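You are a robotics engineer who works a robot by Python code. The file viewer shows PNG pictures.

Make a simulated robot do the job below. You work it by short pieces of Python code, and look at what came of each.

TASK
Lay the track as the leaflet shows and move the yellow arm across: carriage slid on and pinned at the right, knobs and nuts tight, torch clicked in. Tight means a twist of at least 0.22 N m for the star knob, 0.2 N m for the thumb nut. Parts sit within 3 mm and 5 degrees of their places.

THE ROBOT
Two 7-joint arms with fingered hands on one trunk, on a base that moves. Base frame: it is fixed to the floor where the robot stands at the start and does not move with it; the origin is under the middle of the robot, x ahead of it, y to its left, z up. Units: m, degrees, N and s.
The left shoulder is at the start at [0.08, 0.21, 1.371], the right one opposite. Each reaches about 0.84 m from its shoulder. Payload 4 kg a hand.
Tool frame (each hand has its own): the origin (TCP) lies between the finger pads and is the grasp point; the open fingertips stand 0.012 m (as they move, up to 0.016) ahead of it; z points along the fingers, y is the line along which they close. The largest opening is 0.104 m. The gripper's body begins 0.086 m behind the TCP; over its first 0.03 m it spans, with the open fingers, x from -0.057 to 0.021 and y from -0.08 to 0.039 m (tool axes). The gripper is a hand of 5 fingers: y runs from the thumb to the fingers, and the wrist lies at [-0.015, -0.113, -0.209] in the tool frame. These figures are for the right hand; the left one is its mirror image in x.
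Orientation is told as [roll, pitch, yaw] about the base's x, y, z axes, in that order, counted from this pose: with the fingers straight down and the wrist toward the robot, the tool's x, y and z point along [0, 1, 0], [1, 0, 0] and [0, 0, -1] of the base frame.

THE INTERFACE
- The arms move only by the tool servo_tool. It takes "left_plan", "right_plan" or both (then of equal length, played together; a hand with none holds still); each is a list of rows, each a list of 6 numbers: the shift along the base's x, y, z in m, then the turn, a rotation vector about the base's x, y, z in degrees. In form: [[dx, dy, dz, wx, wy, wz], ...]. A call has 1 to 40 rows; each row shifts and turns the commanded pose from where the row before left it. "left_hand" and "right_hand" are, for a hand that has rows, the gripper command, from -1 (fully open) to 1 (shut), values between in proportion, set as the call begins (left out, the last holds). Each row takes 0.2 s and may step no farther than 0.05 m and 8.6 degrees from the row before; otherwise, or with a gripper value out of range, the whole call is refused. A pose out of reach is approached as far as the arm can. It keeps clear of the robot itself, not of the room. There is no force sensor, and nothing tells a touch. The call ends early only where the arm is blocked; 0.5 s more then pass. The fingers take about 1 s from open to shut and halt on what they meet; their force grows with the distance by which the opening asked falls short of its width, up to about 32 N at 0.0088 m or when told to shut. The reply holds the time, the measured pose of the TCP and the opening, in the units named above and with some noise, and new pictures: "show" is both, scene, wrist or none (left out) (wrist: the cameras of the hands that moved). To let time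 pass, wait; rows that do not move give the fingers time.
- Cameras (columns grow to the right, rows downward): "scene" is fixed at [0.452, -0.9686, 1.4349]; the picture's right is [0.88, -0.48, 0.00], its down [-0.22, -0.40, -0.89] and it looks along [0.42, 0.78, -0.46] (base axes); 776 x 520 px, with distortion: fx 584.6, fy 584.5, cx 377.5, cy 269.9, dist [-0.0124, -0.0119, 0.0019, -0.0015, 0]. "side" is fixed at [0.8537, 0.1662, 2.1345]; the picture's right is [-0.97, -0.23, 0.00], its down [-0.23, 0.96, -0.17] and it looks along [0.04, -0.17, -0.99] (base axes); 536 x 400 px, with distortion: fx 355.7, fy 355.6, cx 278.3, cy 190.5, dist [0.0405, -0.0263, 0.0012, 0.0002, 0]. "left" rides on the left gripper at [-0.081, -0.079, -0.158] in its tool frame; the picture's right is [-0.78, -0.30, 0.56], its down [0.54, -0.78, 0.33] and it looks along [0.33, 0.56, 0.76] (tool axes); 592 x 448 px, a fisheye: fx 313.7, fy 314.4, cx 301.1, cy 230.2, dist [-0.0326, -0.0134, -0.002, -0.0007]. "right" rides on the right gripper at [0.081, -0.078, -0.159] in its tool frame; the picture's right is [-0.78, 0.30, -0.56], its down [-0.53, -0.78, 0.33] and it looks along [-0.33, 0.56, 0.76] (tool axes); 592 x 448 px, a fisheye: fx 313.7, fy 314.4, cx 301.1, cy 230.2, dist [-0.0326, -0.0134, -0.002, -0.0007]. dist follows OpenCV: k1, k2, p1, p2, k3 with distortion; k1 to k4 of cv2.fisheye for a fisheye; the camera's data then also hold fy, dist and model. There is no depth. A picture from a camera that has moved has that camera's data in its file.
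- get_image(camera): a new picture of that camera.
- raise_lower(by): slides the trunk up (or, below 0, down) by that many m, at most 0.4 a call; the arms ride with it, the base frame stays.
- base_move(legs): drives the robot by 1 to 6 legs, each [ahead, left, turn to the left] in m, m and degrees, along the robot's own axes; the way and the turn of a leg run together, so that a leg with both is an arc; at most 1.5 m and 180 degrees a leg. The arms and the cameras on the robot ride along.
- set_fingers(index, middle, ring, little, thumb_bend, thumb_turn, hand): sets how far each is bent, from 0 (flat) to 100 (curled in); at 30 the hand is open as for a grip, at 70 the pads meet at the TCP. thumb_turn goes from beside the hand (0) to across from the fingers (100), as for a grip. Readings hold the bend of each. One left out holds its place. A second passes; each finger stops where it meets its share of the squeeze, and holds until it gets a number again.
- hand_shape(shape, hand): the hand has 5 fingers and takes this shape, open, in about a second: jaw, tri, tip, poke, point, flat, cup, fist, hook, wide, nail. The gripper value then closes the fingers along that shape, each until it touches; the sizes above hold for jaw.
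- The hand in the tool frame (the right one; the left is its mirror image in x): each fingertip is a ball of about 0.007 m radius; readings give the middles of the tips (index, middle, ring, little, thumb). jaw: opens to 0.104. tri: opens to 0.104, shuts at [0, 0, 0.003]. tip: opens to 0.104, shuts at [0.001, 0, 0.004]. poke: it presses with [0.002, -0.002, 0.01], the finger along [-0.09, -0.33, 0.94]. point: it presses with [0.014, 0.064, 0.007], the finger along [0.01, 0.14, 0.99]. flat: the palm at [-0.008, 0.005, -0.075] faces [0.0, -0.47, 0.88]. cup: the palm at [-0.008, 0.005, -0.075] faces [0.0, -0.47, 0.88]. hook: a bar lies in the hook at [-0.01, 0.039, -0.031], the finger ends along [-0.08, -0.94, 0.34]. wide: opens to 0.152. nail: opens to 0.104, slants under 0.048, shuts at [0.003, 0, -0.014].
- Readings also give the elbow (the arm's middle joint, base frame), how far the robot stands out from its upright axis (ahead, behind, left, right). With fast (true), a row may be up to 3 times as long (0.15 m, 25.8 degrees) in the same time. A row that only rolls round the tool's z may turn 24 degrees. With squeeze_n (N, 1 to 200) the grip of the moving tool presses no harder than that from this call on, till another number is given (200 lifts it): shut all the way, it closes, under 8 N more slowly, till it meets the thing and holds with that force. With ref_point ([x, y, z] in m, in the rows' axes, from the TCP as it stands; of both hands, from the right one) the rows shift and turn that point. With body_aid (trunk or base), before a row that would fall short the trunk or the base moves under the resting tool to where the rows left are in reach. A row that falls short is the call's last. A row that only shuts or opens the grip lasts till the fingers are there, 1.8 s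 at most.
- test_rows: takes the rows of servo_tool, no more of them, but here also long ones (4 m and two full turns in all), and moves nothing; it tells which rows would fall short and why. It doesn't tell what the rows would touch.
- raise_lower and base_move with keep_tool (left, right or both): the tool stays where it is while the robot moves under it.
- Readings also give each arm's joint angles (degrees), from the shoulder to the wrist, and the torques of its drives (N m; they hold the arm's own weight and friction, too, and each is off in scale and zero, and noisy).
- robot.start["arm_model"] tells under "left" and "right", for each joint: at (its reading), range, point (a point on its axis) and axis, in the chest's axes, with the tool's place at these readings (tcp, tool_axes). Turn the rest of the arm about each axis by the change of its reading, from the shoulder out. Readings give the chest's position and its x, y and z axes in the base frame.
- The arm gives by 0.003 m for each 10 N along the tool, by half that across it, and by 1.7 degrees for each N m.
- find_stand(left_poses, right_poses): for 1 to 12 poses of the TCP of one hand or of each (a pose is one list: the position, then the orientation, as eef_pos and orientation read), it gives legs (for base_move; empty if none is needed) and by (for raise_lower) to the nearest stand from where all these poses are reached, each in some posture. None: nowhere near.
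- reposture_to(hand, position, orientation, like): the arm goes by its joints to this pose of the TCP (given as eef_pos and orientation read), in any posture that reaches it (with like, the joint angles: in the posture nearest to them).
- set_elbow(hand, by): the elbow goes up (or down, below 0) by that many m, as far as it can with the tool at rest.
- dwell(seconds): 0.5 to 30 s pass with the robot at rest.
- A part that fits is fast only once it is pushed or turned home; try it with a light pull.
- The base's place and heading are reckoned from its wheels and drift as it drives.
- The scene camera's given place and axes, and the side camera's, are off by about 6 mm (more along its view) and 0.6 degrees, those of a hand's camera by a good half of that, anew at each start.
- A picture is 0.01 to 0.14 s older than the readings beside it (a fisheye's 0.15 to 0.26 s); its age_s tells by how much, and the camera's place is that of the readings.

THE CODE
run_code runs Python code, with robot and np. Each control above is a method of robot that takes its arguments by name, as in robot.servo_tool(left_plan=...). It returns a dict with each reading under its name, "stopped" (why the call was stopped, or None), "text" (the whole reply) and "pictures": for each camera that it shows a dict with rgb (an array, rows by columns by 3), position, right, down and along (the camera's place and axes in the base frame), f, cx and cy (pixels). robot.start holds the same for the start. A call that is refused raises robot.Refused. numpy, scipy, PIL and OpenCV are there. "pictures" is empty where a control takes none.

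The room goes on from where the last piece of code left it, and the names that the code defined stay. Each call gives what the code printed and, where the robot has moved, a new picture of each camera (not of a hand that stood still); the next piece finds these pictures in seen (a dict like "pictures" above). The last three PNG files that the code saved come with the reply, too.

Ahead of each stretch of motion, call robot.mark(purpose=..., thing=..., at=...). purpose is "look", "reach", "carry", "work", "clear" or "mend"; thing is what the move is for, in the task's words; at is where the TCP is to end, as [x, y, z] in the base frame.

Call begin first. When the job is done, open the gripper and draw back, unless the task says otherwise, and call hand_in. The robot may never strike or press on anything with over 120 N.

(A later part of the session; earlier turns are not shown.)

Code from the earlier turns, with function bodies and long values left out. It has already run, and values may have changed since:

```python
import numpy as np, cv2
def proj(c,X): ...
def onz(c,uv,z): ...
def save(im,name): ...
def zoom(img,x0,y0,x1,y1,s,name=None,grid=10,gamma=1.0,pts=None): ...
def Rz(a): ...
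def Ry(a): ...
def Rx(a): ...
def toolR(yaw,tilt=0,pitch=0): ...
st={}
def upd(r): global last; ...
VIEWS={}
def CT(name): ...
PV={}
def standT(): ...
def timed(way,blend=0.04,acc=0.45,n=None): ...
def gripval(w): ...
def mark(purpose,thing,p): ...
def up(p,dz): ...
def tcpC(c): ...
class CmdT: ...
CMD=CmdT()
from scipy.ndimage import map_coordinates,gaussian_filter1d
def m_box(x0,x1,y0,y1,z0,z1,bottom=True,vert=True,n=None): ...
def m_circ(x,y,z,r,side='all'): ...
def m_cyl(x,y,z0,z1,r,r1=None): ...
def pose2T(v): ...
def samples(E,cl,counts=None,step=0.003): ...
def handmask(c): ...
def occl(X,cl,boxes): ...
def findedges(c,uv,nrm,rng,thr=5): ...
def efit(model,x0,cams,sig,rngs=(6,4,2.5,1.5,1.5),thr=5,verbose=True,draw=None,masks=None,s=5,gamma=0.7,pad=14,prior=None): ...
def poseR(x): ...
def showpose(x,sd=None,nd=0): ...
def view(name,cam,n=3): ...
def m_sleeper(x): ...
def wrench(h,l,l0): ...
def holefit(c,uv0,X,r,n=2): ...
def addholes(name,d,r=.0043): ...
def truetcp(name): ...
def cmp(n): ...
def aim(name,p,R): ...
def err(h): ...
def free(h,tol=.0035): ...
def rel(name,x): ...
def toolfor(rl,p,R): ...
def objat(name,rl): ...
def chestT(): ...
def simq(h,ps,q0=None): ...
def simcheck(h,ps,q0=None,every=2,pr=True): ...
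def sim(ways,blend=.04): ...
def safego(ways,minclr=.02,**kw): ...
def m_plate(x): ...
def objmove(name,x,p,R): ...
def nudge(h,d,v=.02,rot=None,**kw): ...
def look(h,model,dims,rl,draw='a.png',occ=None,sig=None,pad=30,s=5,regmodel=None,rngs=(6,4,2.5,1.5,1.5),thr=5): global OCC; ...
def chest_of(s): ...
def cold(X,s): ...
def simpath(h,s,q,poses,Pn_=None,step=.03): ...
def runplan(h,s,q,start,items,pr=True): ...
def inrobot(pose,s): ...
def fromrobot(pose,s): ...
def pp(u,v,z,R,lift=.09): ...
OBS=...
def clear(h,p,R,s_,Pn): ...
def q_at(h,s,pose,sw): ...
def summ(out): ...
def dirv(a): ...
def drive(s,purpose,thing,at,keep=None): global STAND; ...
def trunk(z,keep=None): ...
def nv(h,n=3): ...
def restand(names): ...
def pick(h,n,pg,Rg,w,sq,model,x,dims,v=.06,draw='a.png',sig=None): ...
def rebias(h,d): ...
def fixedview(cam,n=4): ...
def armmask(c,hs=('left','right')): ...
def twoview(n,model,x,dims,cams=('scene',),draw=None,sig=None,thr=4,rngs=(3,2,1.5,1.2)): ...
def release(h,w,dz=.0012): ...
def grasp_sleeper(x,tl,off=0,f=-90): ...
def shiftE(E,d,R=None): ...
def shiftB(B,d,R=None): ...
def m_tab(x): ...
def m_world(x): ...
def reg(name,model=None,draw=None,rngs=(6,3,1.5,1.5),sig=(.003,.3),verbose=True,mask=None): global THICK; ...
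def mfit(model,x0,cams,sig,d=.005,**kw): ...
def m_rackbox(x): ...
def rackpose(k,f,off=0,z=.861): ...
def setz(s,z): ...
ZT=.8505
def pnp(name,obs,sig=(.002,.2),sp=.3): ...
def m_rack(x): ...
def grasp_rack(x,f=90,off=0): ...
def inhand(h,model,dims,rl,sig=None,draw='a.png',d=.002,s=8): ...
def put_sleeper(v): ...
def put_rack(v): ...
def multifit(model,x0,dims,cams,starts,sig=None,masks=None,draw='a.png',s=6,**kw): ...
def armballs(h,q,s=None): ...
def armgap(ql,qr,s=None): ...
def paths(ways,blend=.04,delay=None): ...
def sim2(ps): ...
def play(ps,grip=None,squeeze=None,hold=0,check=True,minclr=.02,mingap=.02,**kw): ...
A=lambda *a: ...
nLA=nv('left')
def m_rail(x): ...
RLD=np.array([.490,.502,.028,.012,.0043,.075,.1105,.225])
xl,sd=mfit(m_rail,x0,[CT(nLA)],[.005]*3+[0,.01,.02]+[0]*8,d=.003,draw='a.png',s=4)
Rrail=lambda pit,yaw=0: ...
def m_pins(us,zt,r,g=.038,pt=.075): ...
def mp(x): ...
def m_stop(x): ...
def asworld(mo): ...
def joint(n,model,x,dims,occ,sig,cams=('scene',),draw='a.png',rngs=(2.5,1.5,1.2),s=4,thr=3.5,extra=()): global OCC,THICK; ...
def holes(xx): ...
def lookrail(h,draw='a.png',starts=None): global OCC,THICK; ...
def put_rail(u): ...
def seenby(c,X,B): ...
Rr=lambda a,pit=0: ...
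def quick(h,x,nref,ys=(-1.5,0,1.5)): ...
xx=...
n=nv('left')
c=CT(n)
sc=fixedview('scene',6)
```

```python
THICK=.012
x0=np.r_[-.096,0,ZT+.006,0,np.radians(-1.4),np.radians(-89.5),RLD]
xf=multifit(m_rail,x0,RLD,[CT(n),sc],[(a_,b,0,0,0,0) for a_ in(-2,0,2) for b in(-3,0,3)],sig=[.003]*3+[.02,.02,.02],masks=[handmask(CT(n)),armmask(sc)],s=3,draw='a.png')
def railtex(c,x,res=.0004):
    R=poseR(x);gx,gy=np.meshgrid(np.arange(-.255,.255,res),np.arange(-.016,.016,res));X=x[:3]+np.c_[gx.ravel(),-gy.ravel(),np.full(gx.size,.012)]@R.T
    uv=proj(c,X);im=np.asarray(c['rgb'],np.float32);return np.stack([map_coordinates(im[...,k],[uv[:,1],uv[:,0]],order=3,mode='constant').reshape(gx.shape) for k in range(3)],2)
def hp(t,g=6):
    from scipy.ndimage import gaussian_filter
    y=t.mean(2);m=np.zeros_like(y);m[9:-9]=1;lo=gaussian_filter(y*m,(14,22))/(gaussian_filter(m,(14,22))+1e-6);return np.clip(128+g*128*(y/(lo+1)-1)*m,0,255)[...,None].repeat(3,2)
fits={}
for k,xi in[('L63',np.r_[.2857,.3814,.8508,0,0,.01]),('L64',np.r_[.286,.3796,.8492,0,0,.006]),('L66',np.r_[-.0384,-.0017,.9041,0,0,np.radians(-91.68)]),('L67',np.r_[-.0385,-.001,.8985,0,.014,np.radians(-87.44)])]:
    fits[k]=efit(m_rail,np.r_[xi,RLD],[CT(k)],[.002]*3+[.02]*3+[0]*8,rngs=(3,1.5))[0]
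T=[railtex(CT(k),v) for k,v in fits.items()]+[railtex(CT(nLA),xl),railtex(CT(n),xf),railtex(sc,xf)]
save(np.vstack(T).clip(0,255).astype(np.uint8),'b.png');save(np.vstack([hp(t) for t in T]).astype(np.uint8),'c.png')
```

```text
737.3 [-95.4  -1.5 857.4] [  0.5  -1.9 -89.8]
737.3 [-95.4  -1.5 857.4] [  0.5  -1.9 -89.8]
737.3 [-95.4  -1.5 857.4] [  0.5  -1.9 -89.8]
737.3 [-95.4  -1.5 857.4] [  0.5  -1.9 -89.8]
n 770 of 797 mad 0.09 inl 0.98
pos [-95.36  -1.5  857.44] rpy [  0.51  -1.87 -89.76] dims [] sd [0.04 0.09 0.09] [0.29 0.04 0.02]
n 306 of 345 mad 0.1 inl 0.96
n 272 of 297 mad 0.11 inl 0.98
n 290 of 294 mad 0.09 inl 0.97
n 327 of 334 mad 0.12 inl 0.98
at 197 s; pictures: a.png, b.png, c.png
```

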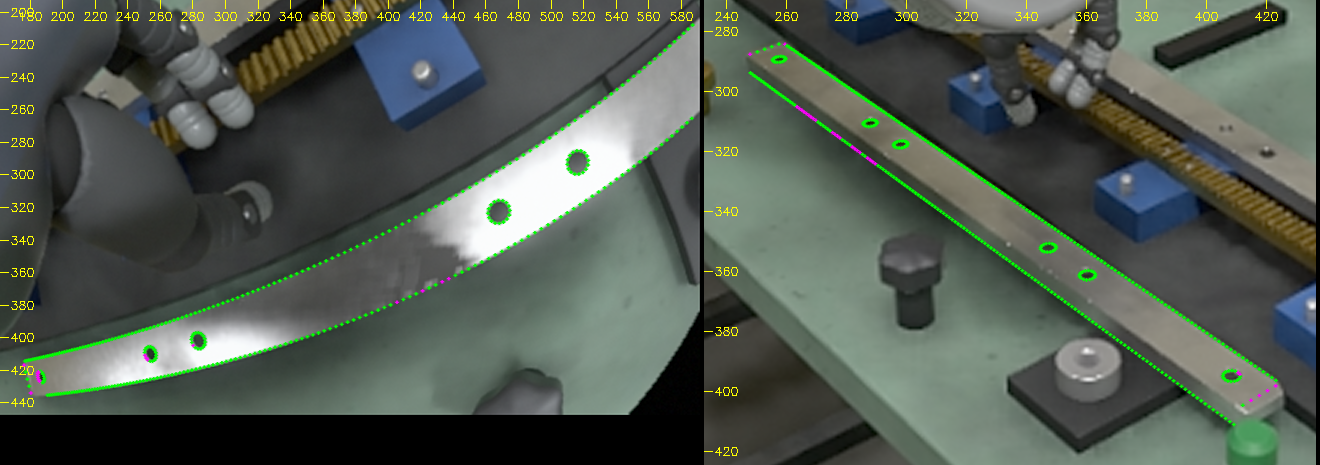

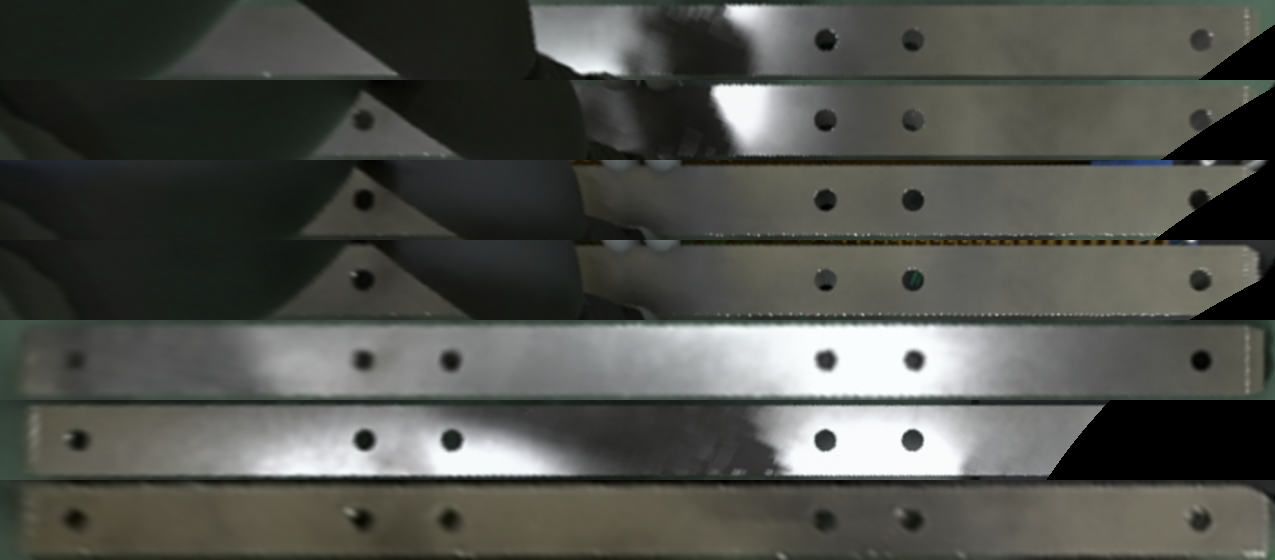

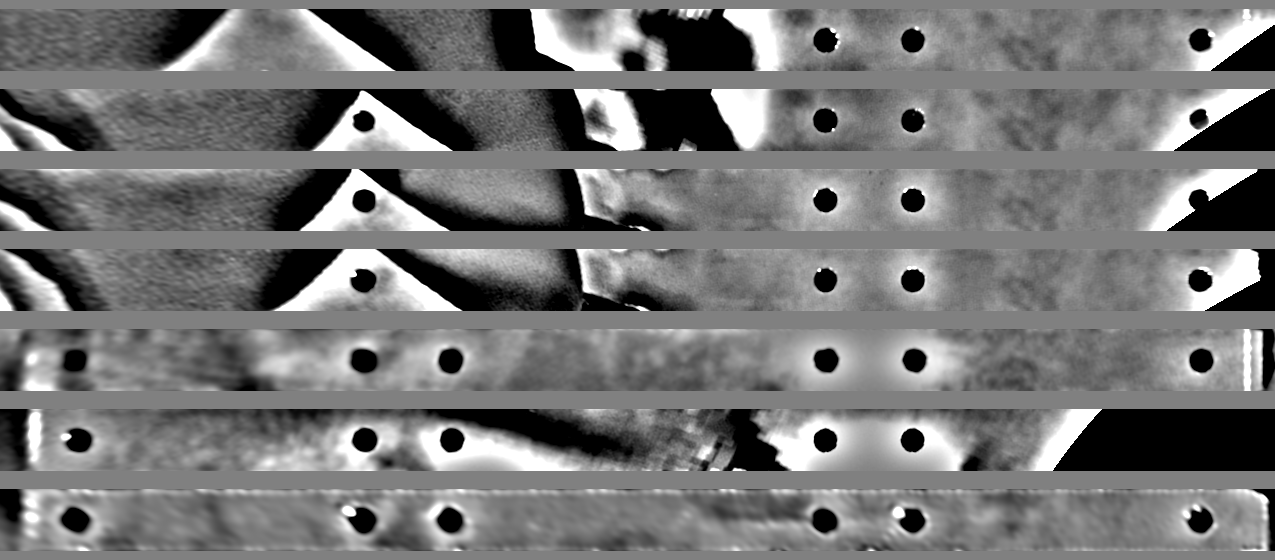

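```python
mark('mend','rail',A(xf[0],xf[1],xf[2]+.011))
Rg=Rx(np.radians(-1.87))@toolR(np.degrees(xf[5])+90+1.0,0,2)
ps=paths({'left':[(A(xf[0]+.001,xf[1]+.001,.897),Rg,.12)]})
play(ps,grip={'left':gripval(.042)},squeeze=200,hold=3,mingap=.015)
print(st['left_shape'],st['left_fingertips'])
n=nv('left');OCC=[(A(-.095,0,ZT),np.eye(3),[(-.018,.018,-.26,.26,0,.03)])];reg(n);THICK=.012
x,sd=efit(m_rail,xf,[CT(n)],[.002]*3+[.01,.005,.01]+[0]*8,rngs=(5,3,1.5));showpose(x[:6],sd)
def texcmp(L,x0=760,x1=1180,name='c.png'):
    from scipy.ndimage import gaussian_filter
    o=[]
    for t in L:
        y=t.mean(2)[8:-8,x0:x1];lo=gaussian_filter(y,(30,45),mode='nearest');r=gaussian_filter(y/lo-1,1.2);o.append(np.pad(np.clip(128+r*1500,0,255),((0,3),(0,0))))
    im=np.vstack(o).astype(np.uint8);save(cv2.resize(im,None,fx=3,fy=3,interpolation=cv2.INTER_CUBIC)[...,None].repeat(3,2),name)
texcmp([T[0],T[2],T[3],railtex(CT(n),x)],935,1165)
```

```text
sim: min clr 0.127 at row 0 elbow [-0.04  0.28  1.09] | min margin 5 at 3 [ -24.   11.  -67.   84.  -23. -110.  122.] | max err 0.0001 | end [ -24.   11.  -67.   84.  -23. -110.  122.] [-0.04  0.26  1.09]
 rows 4 arm gap 0.054 at 2 (np.int64(5), np.int64(1)) end 0.054
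left t 198.1 p [-96.8  -1.7 897.3] err mm [-2.4 -1.2  0.3] deg [0.27 0.16 0.04] w 0.0414 elbow [-0.04  0.26  1.09] q [-25.0, 11.6, -66.5, 84.3, -22.6, -110.3, 121.9] cz 1.3851
tri [[-0.0093, 0.0266, 0.0036], [0.0096, 0.0276, 0.0045], [0.0256, -0.0069, -0.0547], [0.0354, -0.0085, -0.0615], [0.0003, -0.0293, 0.0031]]
n 571 of 575 mad 0.21 inl 0.91
L80 [-93.8  -1.6 896.9] cmd [-0.5  1.1  0.1] [-0.22 -0.32  0.13] cam [-0.8 -1.2  0.8] [ 0.17 -0.08  0.17] read [-3.  -0.1  0.4] [ 0.04 -0.15  0.17]
n 294 of 343 mad 0.1 inl 0.93
pos [-94.95  -1.36 856.91] rpy [  1.1   -1.85 -89.8 ] dims [] sd [0.21 0.11 0.46] [0.3  0.14 0.06]
at 198 s; pictures: scene, left, side, c.png
```

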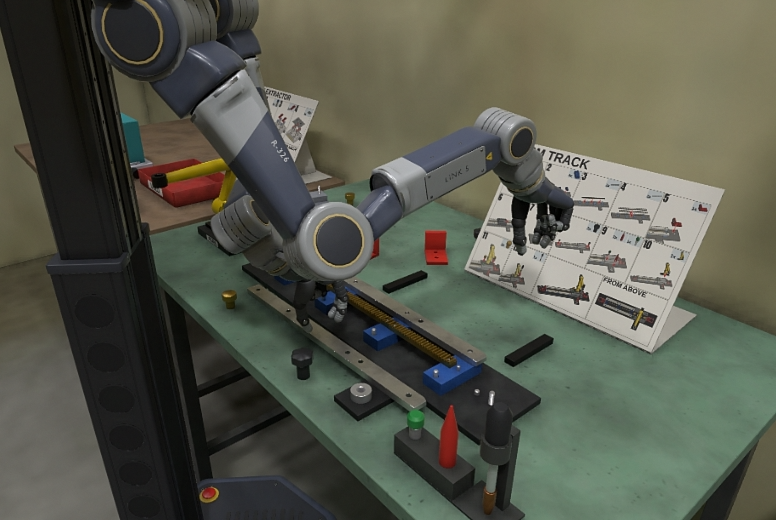

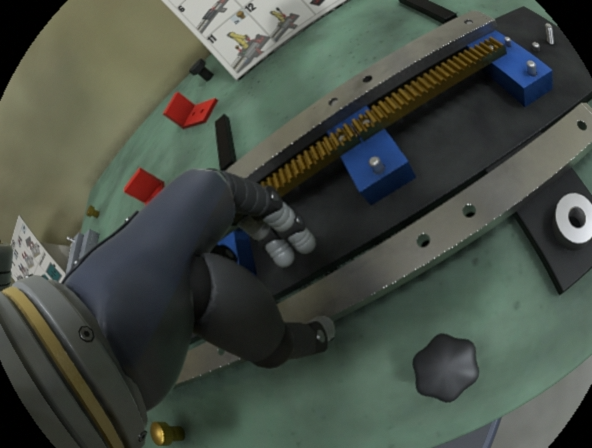

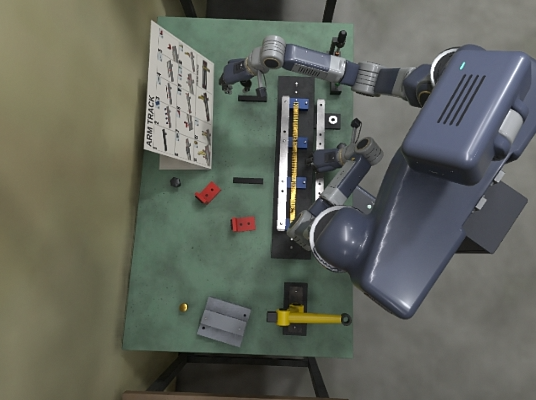

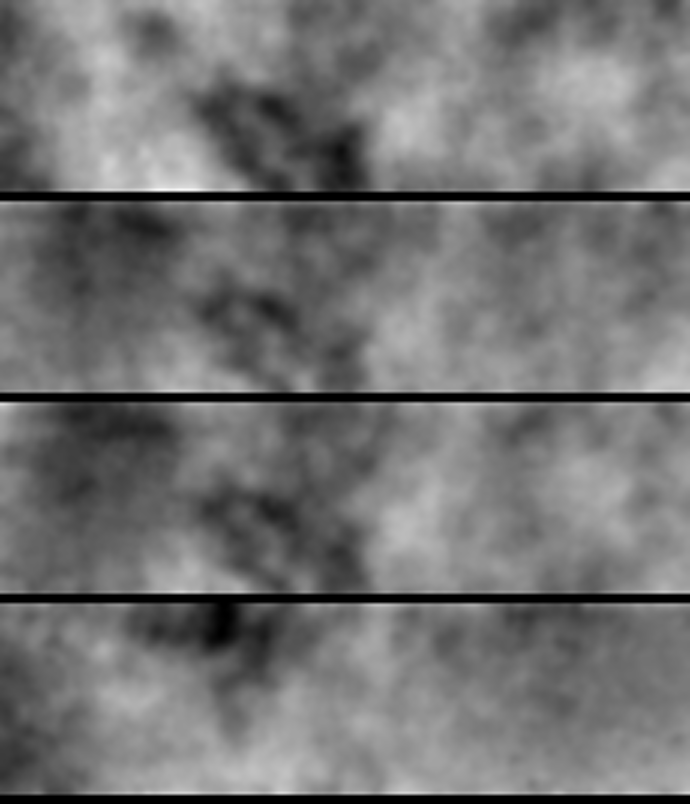

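```python
print(st['left_joint angles'],st['right_joint angles'],standT())
SG=.112   # grip offset toward the right end
def railpose(th,v_g,u=-.095,lift=0,yaw=0):
    """rail raised by th (deg, right end up), its grip point at v_g, lower end on the table"""
    R=Rz(np.radians(-90+yaw))@Ry(-np.radians(th));s,c=np.sin(np.radians(th)),np.cos(np.radians(th))
    low=max(.243*s,.251*s-.002*c);z0=ZT+low+lift;g=R@[SG,0,.008]
    return np.r_[u-g[0],v_g-g[1],z0],R
RLg=(A(0,0,0),None)
def handL(P,R): return P+R@[SG,0,.0115],R@Rz(np.pi/2)@toolR(0,0,1)
def handR(P,R): return P+R@[0,0,.002],R@Rx(np.pi)@Rz(-np.pi/2)@toolR(0,0,0)
for cz in(1.385,1.46):
  s=standT().copy();s[3]=cz
  for vend,yawe,ue in[(-.11,0,-.095),(-.11,-30,-.095),(-.05,-20,-.095)]:
    seq=[]
    for th in(1.9,10,20,30,45,60,75,90):
        f=np.clip((th-55)/35,0,1);seq.append(handL(*railpose(th,-.113+(vend+.113)*th/90,-.095+(ue+.095)*f,.02*np.clip((th-70)/20,0,1),yawe*f)))
    cur=(up(CMD['left'][0],cz-1.385),CMD['left'][1])
    ql,r_=simpath('left',s,st['left_joint angles'],[cur,(up(seq[0][0],.03),seq[0][1])]+seq);print(cz,vend,yawe,'L',r_,ql.round())
    P,R=railpose(90,vend,ue,.02,yawe);pr,Rr_=handR(P,R);cur=(up(CMD['right'][0],cz-1.385),CMD['right'][1])
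    qr,r_=simpath('right',s,st['right_joint angles'],[cur,(pr-Rr_[:,2]*.08,Rr_),(pr,Rr_)]);print('     R',r_,qr.round(),np.round(armgap(ql,qr,s),3),pr.round(3),Rr_[:,2].round(2),Rr_[:,0].round(2))
    q2,r_=simpath('right',s,qr,[(pr,Rr_),(up(pr,.07),Rr_),(A(.03,-.1,1.18),toolR(-10,60,0)),(A(0,-.02,1.0),toolR(0,10,0)),(A(-.038,0,.93),toolR(0,0,0)),(A(-.038,0,.895),toolR(0,0,0))]);print('     R2',r_,q2.round())
```

```text
[-25.0, 11.6, -66.5, 84.3, -22.6, -110.3, 121.9] [12.6, 40.1, -42.0, 73.4, 30.6, -65.0, -6.7] [ -0.266    0.171  -35.0646   1.3851]
1.385 -0.11 0 L {'clr': 136, 'col': 79, 'mg': 5, 'j': 6, 'q4': 56, 'err': np.float64(0.1)} [   3.   18. -104.  115.  -72.  -91.  161.]
     R {'clr': 50, 'col': 140, 'mg': 0, 'j': 6, 'q4': 70, 'err': np.float64(0.1)} [  87.    7.  -60.   86.   96. -115.    0.] [0.062 4.    7.   ] [-0.095 -0.116  1.122] [0. 1. 0.] [-0. -0.  1.]
     R2 {'clr': 102, 'col': 144, 'mg': 0, 'j': 3, 'q4': 90, 'err': np.float64(0.1)} [  78.   29. -147.  106.  -10.  -52.   45.]
1.385 -0.11 -30 L {'clr': 132, 'col': 99, 'mg': 0, 'j': 7, 'q4': 56, 'err': np.float64(0.1)} [  41.   41. -129.  126.  -54.  -53.  172.]
     R {'clr': 119, 'col': 33, 'mg': 0, 'j': 6, 'q4': 78, 'err': np.float64(0.1)} [ 20. -19.  21. 104.  96. -98.  -4.] [0.062 4.    7.   ] [-0.098 -0.115  1.122] [0.5  0.87 0.  ] [-0. -0.  1.]
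     R2 {'clr': 138, 'col': 34, 'mg': 14, 'j': 6, 'q4': 105, 'err': np.float64(0.0)} [-17. -23. -18. 106.  -7. -47.  -0.]
1.385 -0.05 -20 L {'clr': 127, 'col': 73, 'mg': 0, 'j': 3, 'q4': 56, 'err': np.float64(1.8)} [  43.   39. -147.  133.  -67.  -76.  172.]
     R {'clr': 131, 'col': 25, 'mg': 0, 'j': 6, 'q4': 77, 'err': np.float64(0.1)} [  20.  -22.   12.  106.   94. -100.   -5.] [0.062 4.    7.   ] [-0.097 -0.056  1.122] [0.34 0.94 0.  ] [-0. -0.  1.]
     R2 {'clr': 140, 'col': 25, 'mg': 14, 'j': 6, 'q4': 105, 'err': np.float64(0.0)} [-12. -24. -22. 106.  -6. -47.  -4.]
1.46 -0.11 0 L {'clr': 106, 'col': 39, 'mg': 0, 'j': 7, 'q4': 35, 'err': np.float64(2.1)} [-51.  -9. -33. 104. -92. -67. 172.]
     R {'clr': 50, 'col': 142, 'mg': 0, 'j': 6, 'q4': 54, 'err': np.float64(0.1)} [  77.    7.  -51.   71.   89. -115.  -16.] [0.063 4.    7.   ] [-0.095 -0.116  1.122] [0. 1. 0.] [-0. -0.  1.]
     R2 {'clr': 102, 'col': -55, 'mg': 0, 'j': 6, 'q4': 76, 'err': np.float64(0.1)} [ 43. -37. -38.  90.  10. -35. -58.]
1.46 -0.11 -30 L {'clr': 96, 'col': 44, 'mg': 7, 'j': 6, 'q4': 35, 'err': np.float64(0.1)} [-31. -24. -18. 114. -49.  -1. 131.]
     R {'clr': 121, 'col': 35, 'mg': 0, 'j': 6, 'q4': 77, 'err': np.float64(0.1)} [  25.  -16.   16.   88.   92. -100.  -18.] [0.062 4.    7.   ] [-0.098 -0.115  1.122] [0.5  0.87 0.  ] [-0. -0.  1.]
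     R2 {'clr': 177, 'col': 28, 'mg': 14, 'j': 6, 'q4': 90, 'err': np.float64(0.0)} [ -6. -22. -23.  90.  -4. -33.  -7.]
1.46 -0.05 -20 L {'clr': 99, 'col': 32, 'mg': 0, 'j': 7, 'q4': 36, 'err': np.float64(11.1)} [-61. -32. -10. 123. -88. -33. 172.]
     R {'clr': 138, 'col': 25, 'mg': 0, 'j': 6, 'q4': 77, 'err': np.float64(0.0)} [  25.  -20.    9.   91.   89. -102.  -19.] [0.068 4.    7.   ] [-0.097 -0.056  1.122] [0.34 0.94 0.  ] [-0. -0.  1.]
     R2 {'clr': 192, 'col': 18, 'mg': 12, 'j': 6, 'q4': 90, 'err': np.float64(0.0)} [ -2. -23. -25.  90.  -3. -33. -10.]
at 198 s; pictures: none, as the robot has not moved
```

```python
def flipseq(ue,ve,yawe,zl,vmid=-.113):
    seq=[]
    for th in(1.9,10,20,30,45,60,72):
        seq.append(handL(*railpose(th,-.113+(vmid+.113)*th/72)))
    seq.append(handL(*railpose(84,vmid+(ve-vmid)*.2,-.095+(ue+.095)*.1,.055,yawe*.25)))
    seq.append(handL(*railpose(90,ve,ue,zl,yawe)));return seq
res=[]
import itertools
for cz,ue,ve,yawe,vmid in itertools.product((1.385,1.44),(0.0,.08,.14),(-.12,-.03),(-15,-35),(-.113,-.17)):
    s=standT().copy();s[3]=cz;seq=flipseq(ue,ve,yawe,.06,vmid)
    cur=(up(CMD['left'][0],cz-1.385),CMD['left'][1])
    ql,r1_=simpath('left',s,st['left_joint angles'],[cur,(up(seq[0][0],.03),seq[0][1])]+seq,step=.05)
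    P,R=railpose(90,ve,ue,.06,yawe);pr,Rr_=handR(P,R);cur=(up(CMD['right'][0],cz-1.385),CMD['right'][1])
    qr,r2_=simpath('right',s,st['right_joint angles'],[cur,(pr-Rr_[:,2]*.09,Rr_),(pr,Rr_)],step=.05)
    q2,r3_=simpath('right',s,qr,[(pr,Rr_),(A(.05,-.1,1.15),toolR(-10,55,0)),(A(0,-.02,1.0),toolR(0,10,0)),(A(-.038,0,.93),toolR(0,0,0)),(A(-.038,0,.895),toolR(0,0,0))],step=.05)
    f=lambda r:(r['clr'],r['col'],r['mg'],r['j'],float(r['err']))
    print(cz,ue,ve,yawe,vmid,f(r1_),f(r2_),f(r3_),ql.round(),q2.round())
```

```text
15. -31. -35. 106.  -3. -45. -23.]
1.385 0.0 -0.12 -35 -0.113 (138, 84, 0, 7, 0.1) (135, 41, 18, 6, 0.0) (152, 26, 26, 6, 0.1) [  52.   57. -111.  125.  -31.  -27.  171.] [ 19. -32. -36. 106.  -3. -45. -26.]
1.385 0.0 -0.12 -35 -0.17 (123, 117, 5, 6, 0.0) (135, 41, 18, 6, 0.0) (152, 26, 26, 6, 0.1) [  55.   49. -109.  125.  -20.  -23.  155.] [ 19. -32. -36. 106.  -3. -45. -26.]
1.385 0.0 -0.03 -15 -0.113 (105, 84, 0, 7, 0.1) (128, 57, 15, 6, 0.0) (151, 35, 25, 6, 0.1) [  71.   50. -144.  142.  -58.  -56.  172.] [ 17. -31. -36. 106.  -3. -45. -24.]
1.385 0.0 -0.03 -15 -0.17 (105, 112, 0, 7, 0.0) (128, 57, 15, 6, 0.0) (151, 35, 25, 6, 0.1) [  71.   50. -144.  142.  -58.  -56.  172.] [ 17. -31. -36. 106.  -3. -45. -24.]
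1.385 0.0 -0.03 -35 -0.113 (118, 84, 0, 7, 0.1) (151, -46, 19, 6, 0.0) (155, 10, 27, 6, 0.1) [  84.   58. -128.  136.  -40.  -11.  172.] [ 24. -34. -38. 106.  -2. -45. -31.]
1.385 0.0 -0.03 -35 -0.17 (118, 117, 0, 7, 0.1) (151, -46, 19, 6, 0.0) (155, 10, 27, 6, 0.1) [  84.   58. -128.  136.  -40.  -11.  172.] [ 24. -34. -38. 106.  -2. -45. -31.]
1.385 0.08 -0.12 -15 -0.113 (137, 84, 4, 7, 0.1) (83, 181, 22, 6, 0.0) (147, 49, 24, 6, 0.1) [  52.   50. -109.  124.  -33.  -44.  167.] [ 12. -30. -34. 106.  -4. -46. -20.]
1.385 0.08 -0.12 -15 -0.17 (100, 117, 5, 6, 0.0) (83, 181, 22, 6, 0.0) (147, 49, 24, 6, 0.1) [  56.   42. -107.  124.  -29.  -40.  155.] [ 12. -30. -34. 106.  -4. -46. -20.]
1.385 0.08 -0.12 -35 -0.113 (138, 84, 0, 7, 0.1) (122, 98, 34, 6, 0.0) (150, 40, 25, 6, 0.1) [  57.   60. -104.  116.  -25.  -10.  172.] [ 15. -31. -35. 106.  -3. -45. -23.]
1.385 0.08 -0.12 -35 -0.17 (118, 117, 5, 6, 0.0) (122, 98, 34, 6, 0.0) (150, 40, 25, 6, 0.1) [  58.   57. -102.  116.   -8.   -9.  153.] [ 15. -31. -35. 106.  -3. -45. -23.]
1.385 0.08 -0.03 -15 -0.113 (103, 84, 0, 7, 0.1) (128, 127, 30, 6, 0.0) (148, 50, 24, 6, 0.1) [  84.   55. -127.  136.  -42.  -31.  172.] [ 12. -30. -34. 106.  -4. -46. -20.]
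1.385 0.08 -0.03 -15 -0.17 (102, 117, 0, 7, 0.0) (128, 127, 30, 6, 0.0) (148, 50, 24, 6, 0.1) [  84.   54. -127.  136.  -42.  -30.  171.] [ 12. -30. -34. 106.  -4. -46. -20.]
1.385 0.08 -0.03 -35 -0.113 (130, 84, 0, 7, 0.1) (149, 38, 37, 4, 0.0) (151, 35, 25, 6, 0.1) [  83.   62. -113.  125.  -28.    4.  172.] [ 17. -31. -36. 106.  -3. -45. -24.]
1.385 0.08 -0.03 -35 -0.17 (124, 117, 0, 7, 0.1) (149, 38, 37, 4, 0.0) (151, 35, 25, 6, 0.1) [  83.   62. -113.  125.  -28.    4.  172.] [ 17. -31. -36. 106.  -3. -45. -24.]
1.385 0.14 -0.12 -15 -0.113 (134, 84, 3, 7, 0.1) (101, 217, 29, 6, 0.0) (146, 54, 23, 6, 0.1) [  56.   55. -103.  118.  -28.  -32.  169.] [ 11. -29. -33. 106.  -4. -46. -19.]
1.385 0.14 -0.12 -15 -0.17 (101, 117, 5, 6, 0.1) (101, 217, 29, 6, 0.0) (146, 54, 23, 6, 0.1) [ 59.  46. -99. 118. -19. -29. 153.] [ 11. -29. -33. 106.  -4. -46. -19.]
1.385 0.14 -0.12 -35 -0.113 (138, 84, 0, 7, 0.1) (119, 146, 44, 6, 0.0) (148, 47, 24, 6, 0.1) [ 58.  63. -99. 106. -21.   2. 172.] [ 13. -30. -34. 106.  -4. -45. -21.]
1.385 0.14 -0.12 -35 -0.17 (118, 117, 5, 6, 0.0) (119, 146, 44, 6, 0.0) (148, 47, 24, 6, 0.1) [ 58.  63. -99. 106.   0.   1. 152.] [ 13. -30. -34. 106.  -4. -45. -21.]
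1.385 0.14 -0.03 -15 -0.113 (113, 84, 0, 7, 0.1) (143, 173, 37, 6, 0.0) (144, 56, 23, 6, 0.1) [  84.   58. -116.  128.  -33.  -19.  172.] [ 10. -29. -33. 106.  -4. -46. -19.]
1.385 0.14 -0.03 -15 -0.17 (113, 117, 0, 7, 0.0) (143, 173, 37, 6, 0.0) (144, 56, 23, 6, 0.1) [  84.   58. -116.  128.  -33.  -19.  172.] [ 10. -29. -33. 106.  -4. -46. -19.]
1.385 0.14 -0.03 -35 -0.113 (138, 84, 0, 7, 0.1) (148, 95, 45, 4, 0.0) (149, 45, 24, 6, 0.1) [  80.   64. -105.  115.  -22.   13.  172.] [ 14. -30. -34. 106.  -4. -45. -21.]
1.385 0.14 -0.03 -35 -0.17 (115, 117, 0, 7, 0.1) (148, 95, 45, 4, 0.0) (149, 45, 24, 6, 0.1) [  80.   64. -105.  115.  -22.   13.  172.] [ 14. -30. -34. 106.  -4. -45. -21.]
1.44 0.0 -0.12 -15 -0.113 (145, 84, 0, 7, 0.1) (83, 126, 11, 6, 0.1) (146, 30, 22, 6, 0.1) [  51.   37. -126.  121.  -56.  -53.  172.] [ 19. -29. -34.  95.   1. -36. -28.]
1.44 0.0 -0.12 -15 -0.17 (145, 117, 0, 7, 0.1) (83, 126, 11, 6, 0.1) (146, 30, 22, 6, 0.1) [  51.   37. -126.  121.  -56.  -53.  172.] [ 19. -29. -34.  95.   1. -36. -28.]
1.44 0.0 -0.12 -35 -0.113 (141, 84, 0, 7, 0.1) (139, 36, 18, 6, 0.0) (178, 18, 29, 6, 0.1) [  61.   44. -119.  118.  -45.  -16.  172.] [ 22. -30. -35.  95.   2. -36. -32.]
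1.44 0.0 -0.12 -35 -0.17 (141, 117, 0, 7, 0.1) (139, 36, 18, 6, 0.0) (178, 18, 29, 6, 0.1) [  61.   44. -119.  118.  -45.  -16.  172.] [ 22. -30. -35.  95.   2. -36. -32.]
1.44 0.0 -0.03 -15 -0.113 (134, 84, 0, 3, 11.2) (128, 51, 15, 6, 0.0) (186, 26, 26, 6, 0.1) [  77.   47. -147.  135.  -60.  -48.  172.] [ 20. -30. -35.  95.   1. -36. -30.]
1.44 0.0 -0.03 -15 -0.17 (134, 112, 0, 7, 11.2) (128, 51, 15, 6, 0.0) (186, 26, 26, 6, 0.1) [  77.   47. -147.  135.  -60.  -48.  172.] [ 20. -30. -35.  95.   1. -36. -30.]
1.44 0.0 -0.03 -35 -0.113 (123, 84, 0, 7, 1.1) (186, -44, 19, 6, 0.0) (204, 2, 30, 6, 0.0) [ 101.   46. -140.  128.  -54.    3.  172.] [ 26. -32. -36.  95.   3. -36. -36.]
1.44 0.0 -0.03 -35 -0.17 (124, 117, 0, 7, 0.1) (186, -44, 19, 6, 0.0) (204, 2, 30, 6, 0.0) [ 101.   46. -140.  128.  -54.    3.  172.] [ 26. -32. -36.  95.   3. -36. -36.]
1.44 0.08 -0.12 -15 -0.113 (131, 84, 0, 7, 0.1) (83, 176, 22, 6, 0.0) (154, 42, 28, 6, 0.1) [  61.   41. -118.  117.  -48.  -35.  172.] [ 15. -28. -33.  95.  -0. -36. -25.]
1.44 0.08 -0.12 -15 -0.17 (131, 117, 0, 7, 0.1) (83, 176, 22, 6, 0.0) (154, 42, 28, 6, 0.1) [  62.   41. -118.  117.  -48.  -35.  172.] [ 15. -28. -33.  95.  -0. -36. -25.]
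1.44 0.08 -0.12 -35 -0.113 (149, 84, 0, 7, 0.1) (122, 92, 34, 6, 0.0) (175, 34, 28, 6, 0.1) [  63.   48. -108.  109.  -37.   -1.  172.] [ 18. -29. -34.  95.   1. -36. -27.]
1.44 0.08 -0.12 -35 -0.17 (149, 117, 0, 7, 0.1) (122, 92, 34, 6, 0.0) (175, 34, 28, 6, 0.1) [  63.   48. -108.  109.  -37.   -1.  172.] [ 18. -29. -34.  95.   1. -36. -27.]
1.44 0.08 -0.03 -15 -0.113 (110, 84, 0, 7, 0.1) (128, 120, 30, 6, 0.0) (193, 43, 28, 6, 0.1) [ 103.   43. -141.  128.  -57.  -15.  172.] [ 15. -28. -33.  95.  -0. -36. -24.]
1.44 0.08 -0.03 -15 -0.17 (111, 117, 0, 7, 0.1) (128, 120, 30, 6, 0.0) (193, 43, 28, 6, 0.1) [ 104.   42. -141.  128.  -57.  -15.  172.] [ 15. -28. -33.  95.  -0. -36. -24.]
1.44 0.08 -0.03 -35 -0.113 (129, 84, 0, 7, 0.1) (173, 30, 39, 6, 0.0) (201, 30, 28, 6, 0.1) [  91.   50. -120.  118.  -41.   13.  172.] [ 19. -29. -34.  95.   1. -36. -28.]
1.44 0.08 -0.03 -35 -0.17 (128, 117, 0, 7, 0.1) (173, 30, 39, 6, 0.0) (201, 30, 28, 6, 0.1) [  91.   49. -120.  118.  -41.   13.  172.] [ 19. -29. -34.  95.   1. -36. -28.]
1.44 0.14 -0.12 -15 -0.113 (134, 84, 0, 7, 0.1) (107, 213, 29, 6, 0.0) (169, 48, 27, 6, 0.1) [  63.   43. -109.  111.  -42.  -24.  172.] [ 13. -27. -32.  95.  -1. -36. -23.]
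1.44 0.14 -0.12 -15 -0.17 (134, 117, 0, 7, 0.1) (107, 213, 29, 6, 0.0) (169, 48, 27, 6, 0.1) [  63.   43. -109.  111.  -42.  -24.  172.] [ 13. -27. -32.  95.  -1. -36. -23.]
1.44 0.14 -0.12 -35 -0.113 (151, 84, 0, 7, 0.1) (119, 140, 45, 6, 0.0) (183, 41, 28, 6, 0.1) [  61.   50. -100.  100.  -33.    8.  172.] [ 15. -28. -33.  95.   0. -36. -25.]
1.44 0.14 -0.12 -35 -0.17 (151, 117, 0, 7, 0.1) (119, 140, 45, 6, 0.0) (183, 41, 28, 6, 0.1) [  61.   50. -100.  100.  -33.    8.  172.] [ 15. -28. -33.  95.   0. -36. -25.]
1.44 0.14 -0.03 -15 -0.113 (116, 84, 0, 7, 0.1) (148, 168, 38, 6, 0.0) (197, 50, 27, 6, 0.1) [  95.   45. -125.  121.  -46.   -8.  172.] [ 12. -27. -32.  95.  -1. -36. -22.]
1.44 0.14 -0.03 -15 -0.17 (116, 117, 0, 7, 0.1) (148, 168, 38, 6, 0.0) (197, 50, 27, 6, 0.1) [  95.   45. -125.  121.  -46.   -8.  172.] [ 12. -27. -32.  95.  -1. -36. -22.]
1.44 0.14 -0.03 -35 -0.113 (132, 84, 0, 7, 0.1) (171, 88, 49, 6, 0.0) (200, 40, 28, 6, 0.1) [  85.   52. -109.  109.  -35.   20.  172.] [ 15. -28. -33.  95.   0. -36. -25.]
1.44 0.14 -0.03 -35 -0.17 (134, 117, 0, 7, 0.1) (171, 88, 49, 6, 0.0) (200, 40, 28, 6, 0.1) [  85.   52. -109.  109.  -35.   20.  172.] [ 15. -28. -33.  95.   0. -36. -25.]
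at 198 s; pictures: none, as the robot has not moved
```

```python
def handR(P,R): return P+R@[0,0,.0005],R@Rx(np.pi)@Rz(-np.pi/2)@toolR(0,0,0)
UE,VE,YE=.11,-.13,-20
PH,RH=railpose(90,VE,UE,.07,YE);pr,Rr_=handR(PH,RH)
gl=handL(*railpose(1.87,-.1135));print(gl[0],pr)
pl,Rl=CMD['left']
ps0=paths({'right':[(pr-Rr_[:,2]*.16,Rr_,.235)],'left':[(up(gl[0],.028),gl[1],.15)]},delay={'left':6});print(sim2(ps0))
Q0={h:simq(h,p)[-1][0] for h,p in ps0.items()}
def liftway(th0=0):
    W=[handL(*railpose(th,-.1135-.06*min(1,th/70)))+(.12 if th<15 else .18,.02) for th in(5,12,20,30,40,50,60,70,80) if th>th0]
    return W+[handL(*railpose(89,-.168,-.09,.062,YE*.2))+(.15,.025),handL(PH,RH)+(.18,)]
psl=timed([gl]+liftway(),acc=.3);QL=simq('left',[ps0['left'][-1]]+psl,Q0['left']);print(len(psl))
def railballs(p,R,RL_):
    P=p+R@RL_[0];d=R@RL_[1][:,0];return np.c_[np.linspace(P-.245*d,P+.245*d,30),np.full(30,.015)]
def gap(Aa,B): return (np.linalg.norm(Aa[:,None,:3]-B[None,:,:3],axis=2)-Aa[:,None,3]-B[None,:,3]).min()
P_,R_=railpose(1.87,-.1135);RLn=(gl[1].T@(P_-gl[0]),gl[1].T@R_);Pn_=np.vstack(list(OBS.values()))
for (q,e),(p,R) in list(zip(QL,psl))[::2]+[(QL[-1],psl[-1])]:
    rb=railballs(p,R,RLn);print(p.round(3),q.round(),round(e,4),'arms',round(armgap(q,Q0['right'])[0],3),'rail-L',round(gap(rb,armballs('left',q)[:32]),3),'rail-R',round(gap(rb,armballs('right',Q0['right'])),3),'obs',round(gap(rb,Pn_),3),'low',rb[0,:3].round(3))
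```

```text
[-0.095  -0.1134  0.8736] [ 0.1074 -0.137   1.1715]
 sim: min clr 0.078 at row 11 elbow [-0.27 -0.19  1.12] | min margin 21 at 11 [ 34.  33. -10.  60.  96. -94.   3.] | max err 0.0001 | end [ 34.  33. -10.  60.  96. -94.   3.] [-0.27 -0.19  1.12]
 sim: min clr 0.13 at row 0 elbow [-0.04  0.26  1.09] | min margin 5 at 6 [ -28.   15.  -65.   82.  -19. -110.  123.] | max err 0.0001 | end [ -43.   33.  -56.   62.   -5. -104.  124.] [-0.03  0.15  1.13]
 rows 12 arm gap 0.005 at 11 (np.int64(2), np.int64(1)) end 0.005
(np.float64(0.0781047807032325), np.float64(8.880395370427848e-05), np.float64(0.00519748824866232))
23
[-0.095 -0.113  0.874] [-44.  33. -56.  56.  -4. -99. 126.] 0.0 arms 0.012 rail-L 0.082 rail-R 0.233 obs 0.1 low [-0.095  0.243  0.85 ]
[-0.095 -0.119  0.907] [ -40.   31.  -58.   66.   -8. -102.  127.] 0.0 arms 0.011 rail-L 0.082 rail-R 0.191 obs 0.094 low [-0.095  0.233  0.85 ]
[-0.095 -0.127  0.966] [ -35.   29.  -61.   80.  -15. -106.  128.] 0.0001 arms 0.013 rail-L 0.082 rail-R 0.123 obs 0.093 low [-0.095  0.211  0.85 ]
[-0.095 -0.137  1.037] [ -31.   28.  -63.   92.  -23. -108.  129.] 0.0001 arms 0.026 rail-L 0.082 rail-R 0.064 obs 0.144 low [-0.095  0.168  0.851]
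[-0.095 -0.148  1.105] [ -29.   29.  -66.  102.  -30. -107.  132.] 0.0001 arms 0.035 rail-L 0.082 rail-R 0.067 obs 0.215 low [-0.095  0.104  0.852]
[-0.095 -0.16   1.161] [ -27.   29.  -69.  106.  -39. -103.  138.] 0.0001 arms 0.044 rail-L 0.082 rail-R 0.097 obs 0.241 low [-0.095  0.023  0.853]
[-0.095 -0.17   1.197] [-24.  27. -73. 107. -49. -96. 147.] 0.0 arms 0.048 rail-L 0.082 rail-R 0.101 obs 0.222 low [-0.095 -0.068  0.854]
[-0.093 -0.168  1.238] [-18.  26. -78. 109. -57. -89. 153.] 0.0001 arms 0.058 rail-L 0.082 rail-R 0.101 obs 0.19 low [-0.092 -0.141  0.882]
[-0.055 -0.158  1.277] [  2.  23. -86. 119. -55. -75. 150.] 0.0 arms 0.111 rail-L 0.082 rail-R 0.114 obs 0.19 low [-0.056 -0.164  0.92 ]
[ 0.015 -0.145  1.28 ] [  36.   30. -100.  124.  -39.  -56.  150.] 0.0 arms 0.131 rail-L 0.082 rail-R 0.097 obs 0.237 low [ 0.013 -0.153  0.923]
[ 0.082 -0.132  1.282] [  51.   44. -101.  122.  -23.  -38.  153.] 0.0 arms 0.144 rail-L 0.082 rail-R 0.112 obs 0.219 low [ 0.079 -0.142  0.925]
[ 0.111 -0.127  1.284] [  55.   50. -100.  119.  -17.  -29.  155.] 0.0 arms 0.155 rail-L 0.082 rail-R 0.121 obs 0.192 low [ 0.107 -0.138  0.927]
[ 0.111 -0.127  1.284] [  55.   50. -100.  119.  -17.  -29.  155.] 0.0 arms 0.155 rail-L 0.082 rail-R 0.121 obs 0.192 low [ 0.107 -0.138  0.927]
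at 198 s; pictures: none, as the robot has not moved
```

```python
for pp_,yw,tl in[(A(.0,-.34,1.17),-35,90),(A(-.02,-.36,1.17),-40,80),(A(-.05,-.36,1.19),-40,75),(A(.02,-.37,1.17),-35,70)]:
    Rw=toolR(yw,tl,0)
    ps0=paths({'right':[(pp_,Rw,.235)],'left':[(up(gl[0],.028),gl[1],.15)]},delay={'left':7});print(pp_,yw,tl,np.round(sim2(ps0),3))
    qr=simq('right',ps0['right'])[-1][0]
    print('  lift: arms',round(min(armgap(q,qr)[0] for q,e in QL),3),'rail-R',round(min(gap(railballs(p,R,RLn),armballs('right',qr)) for p,R in psl),3),simpath('right',standT(),qr,[(pp_,Rw),(pr-Rr_[:,2]*.06,Rr_),(pr,Rr_)]))
```

```text
sim: min clr 0.082 at row 12 elbow [-0.3  -0.16  1.11] | min margin 25 at 12 [ 45.  27.  -8.  69.  94. -90.   5.] | max err 0.0001 | end [ 45.  27.  -8.  69.  94. -90.   5.] [-0.3  -0.16  1.11]
 sim: min clr 0.13 at row 0 elbow [-0.04  0.26  1.09] | min margin 5 at 7 [ -28.   15.  -65.   82.  -19. -110.  123.] | max err 0.0001 | end [ -43.   33.  -56.   62.   -5. -104.  124.] [-0.03  0.15  1.13]
 rows 13 arm gap 0.008 at 12 (np.int64(2), np.int64(1)) end 0.008
[ 0.   -0.34  1.17] -35 90 [0.082 0.    0.008]
  lift: arms 0.012 rail-R 0.077 (array([ 24.3609,  15.9138, -18.6345,  83.607 ,  92.5709, -73.8874,   9.0399]), {'clr': 82, 'col': 191, 'mg': 25, 'j': 6, 'q4': 70, 'err': np.float64(0.0)})
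 sim: min clr 0.104 at row 11 elbow [-0.31 -0.17  1.11] | min margin 25 at 11 [ 49.  27.  -8.  75.  86. -90.   6.] | max err 0.0001 | end [ 49.  27.  -8.  75.  86. -90.   6.] [-0.31 -0.17  1.11]
 sim: min clr 0.13 at row 0 elbow [-0.04  0.26  1.09] | min margin 5 at 7 [ -28.   15.  -65.   82.  -19. -110.  123.] | max err 0.0001 | end [ -43.   33.  -56.   62.   -5. -104.  124.] [-0.03  0.15  1.13]
 rows 12 arm gap 0.016 at 11 (np.int64(2), np.int64(1)) end 0.016
[-0.02 -0.36  1.17] -40 80 [0.104 0.    0.016]
  lift: arms 0.02 rail-R 0.082 (array([ 24.7826,  15.9534, -19.1768,  83.607 ,  92.7094, -73.7652,   9.0341]), {'clr': 99, 'col': 191, 'mg': 25, 'j': 6, 'q4': 76, 'err': np.float64(0.0)})
 sim: min clr 0.133 at row 9 elbow [-0.32 -0.17  1.11] | min margin 19 at 11 [ 53.  28.  -8.  81.  83. -96.   9.] | max err 0.0001 | end [ 53.  28.  -8.  81.  83. -96.   9.] [-0.32 -0.17  1.11]
 sim: min clr 0.13 at row 0 elbow [-0.04  0.26  1.09] | min margin 5 at 7 [ -28.   15.  -65.   82.  -19. -110.  123.] | max err 0.0001 | end [ -43.   33.  -56.   62.   -5. -104.  124.] [-0.03  0.15  1.13]
 rows 12 arm gap 0.024 at 11 (np.int64(2), np.int64(1)) end 0.024
[-0.05 -0.36  1.19] -40 75 [0.13  0.    0.024]
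  lift: arms 0.03 rail-R 0.069 (array([ 24.7626,  15.9515, -19.151 ,  83.607 ,  92.7028, -73.771 ,   9.0343]), {'clr': 106, 'col': 191, 'mg': 20, 'j': 6, 'q4': 76, 'err': np.float64(0.0)})
 sim: min clr 0.134 at row 10 elbow [-0.29 -0.21  1.13] | min margin 26 at 10 [ 44.  36. -11.  70.  80. -89.   3.] | max err 0.0001 | end [ 44.  36. -11.  70.  80. -89.   3.] [-0.29 -0.21  1.13]
 sim: min clr 0.13 at row 0 elbow [-0.04  0.26  1.09] | min margin 5 at 7 [ -28.   15.  -65.   82.  -19. -110.  123.] | max err 0.0001 | end [ -43.   33.  -56.   62.   -5. -104.  124.] [-0.03  0.15  1.13]
 rows 12 arm gap 0.031 at 11 (np.int64(2), np.int64(1)) end 0.031
[ 0.02 -0.37  1.17] -35 70 [0.13  0.    0.031]
  lift: arms 0.032 rail-R 0.103 (array([ 22.6391,  15.7654, -16.4269,  83.607 ,  92.0144, -74.3798,   9.0604]), {'clr': 107, 'col': 189, 'mg': 25, 'j': 6, 'q4': 71, 'err': np.float64(0.0)})
at 198 s; pictures: none, as the robot has not moved
```

```python
mark('mend','rail',gl[0])
Rw=toolR(-35,55,0)
ps0=paths({'right':[(A(.04,-.40,1.15),Rw,.235)],'left':[(up(gl[0],.024),gl[1],.15)]},delay={'left':5})
play(ps0,grip={'right':gripval(.05)},hold=3,mingap=.028)
n=nv('left');OCC=[(A(-.095,0,ZT),np.eye(3),[(-.018,.018,-.26,.26,0,.03)])];reg(n);THICK=.012
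x,sd=efit(m_rail,xf,[CT(n)],[.002]*3+[.01,.005,.01]+[0]*8,rngs=(5,3,1.5),draw='a.png',s=3);showpose(x[:6],sd)
```

```text
sim: min clr 0.151 at row 7 elbow [-0.28 -0.22  1.15] | min margin 29 at 9 [ 42.  42. -14.  66.  69. -86.  -1.] | max err 0.0001 | end [ 42.  42. -14.  66.  69. -86.  -1.] [-0.28 -0.23  1.15]
 sim: min clr 0.13 at row 0 elbow [-0.04  0.26  1.09] | min margin 5 at 0 [ -24.   11.  -67.   84.  -23. -110.  122.] | max err 0.0001 | end [ -43.   33.  -57.   61.   -4. -103.  125.] [-0.03  0.15  1.13]
 rows 10 arm gap 0.048 at 9 (np.int64(5), np.int64(1)) end 0.048
right t 201.4 p [  38.2 -400.8 1147.4] err mm [-1.8 -0.8 -2.6] deg [-0.06 -0.08 -0.36] w 0.0499 elbow [-0.28 -0.23  1.15] q [41.9, 41.5, -13.3, 67.2, 69.1, -86.3, -1.0] cz 1.3852
left t 201.4 p [ -94.6 -114.6  898.5] err mm [ 0.4 -1.2  0.9] deg [-0.03  0.2   0.1 ] w 0.0414 elbow [-0.03  0.15  1.13] q [-42.8, 32.8, -55.8, 61.9, -5.2, -103.3, 124.3] cz 1.3852
n 505 of 511 mad 0.16 inl 0.92
L81 [ -95.6 -114.7  897.8] cmd [ 0.6  1.3 -0.2] [ 0.13 -0.16  0.05] cam [0.5 0.3 0. ] [ 0.26 -0.09  0.17] read [1.1 0.1 0.7] [0.1  0.04 0.16]
n 187 of 235 mad 0.12 inl 0.93
pos [-95.01  -1.43 856.6 ] rpy [  1.2   -1.95 -89.82] dims [] sd [0.3  0.14 0.65] [0.36 0.22 0.1 ]
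at 201 s; pictures: scene, right, left, side, a.png
```

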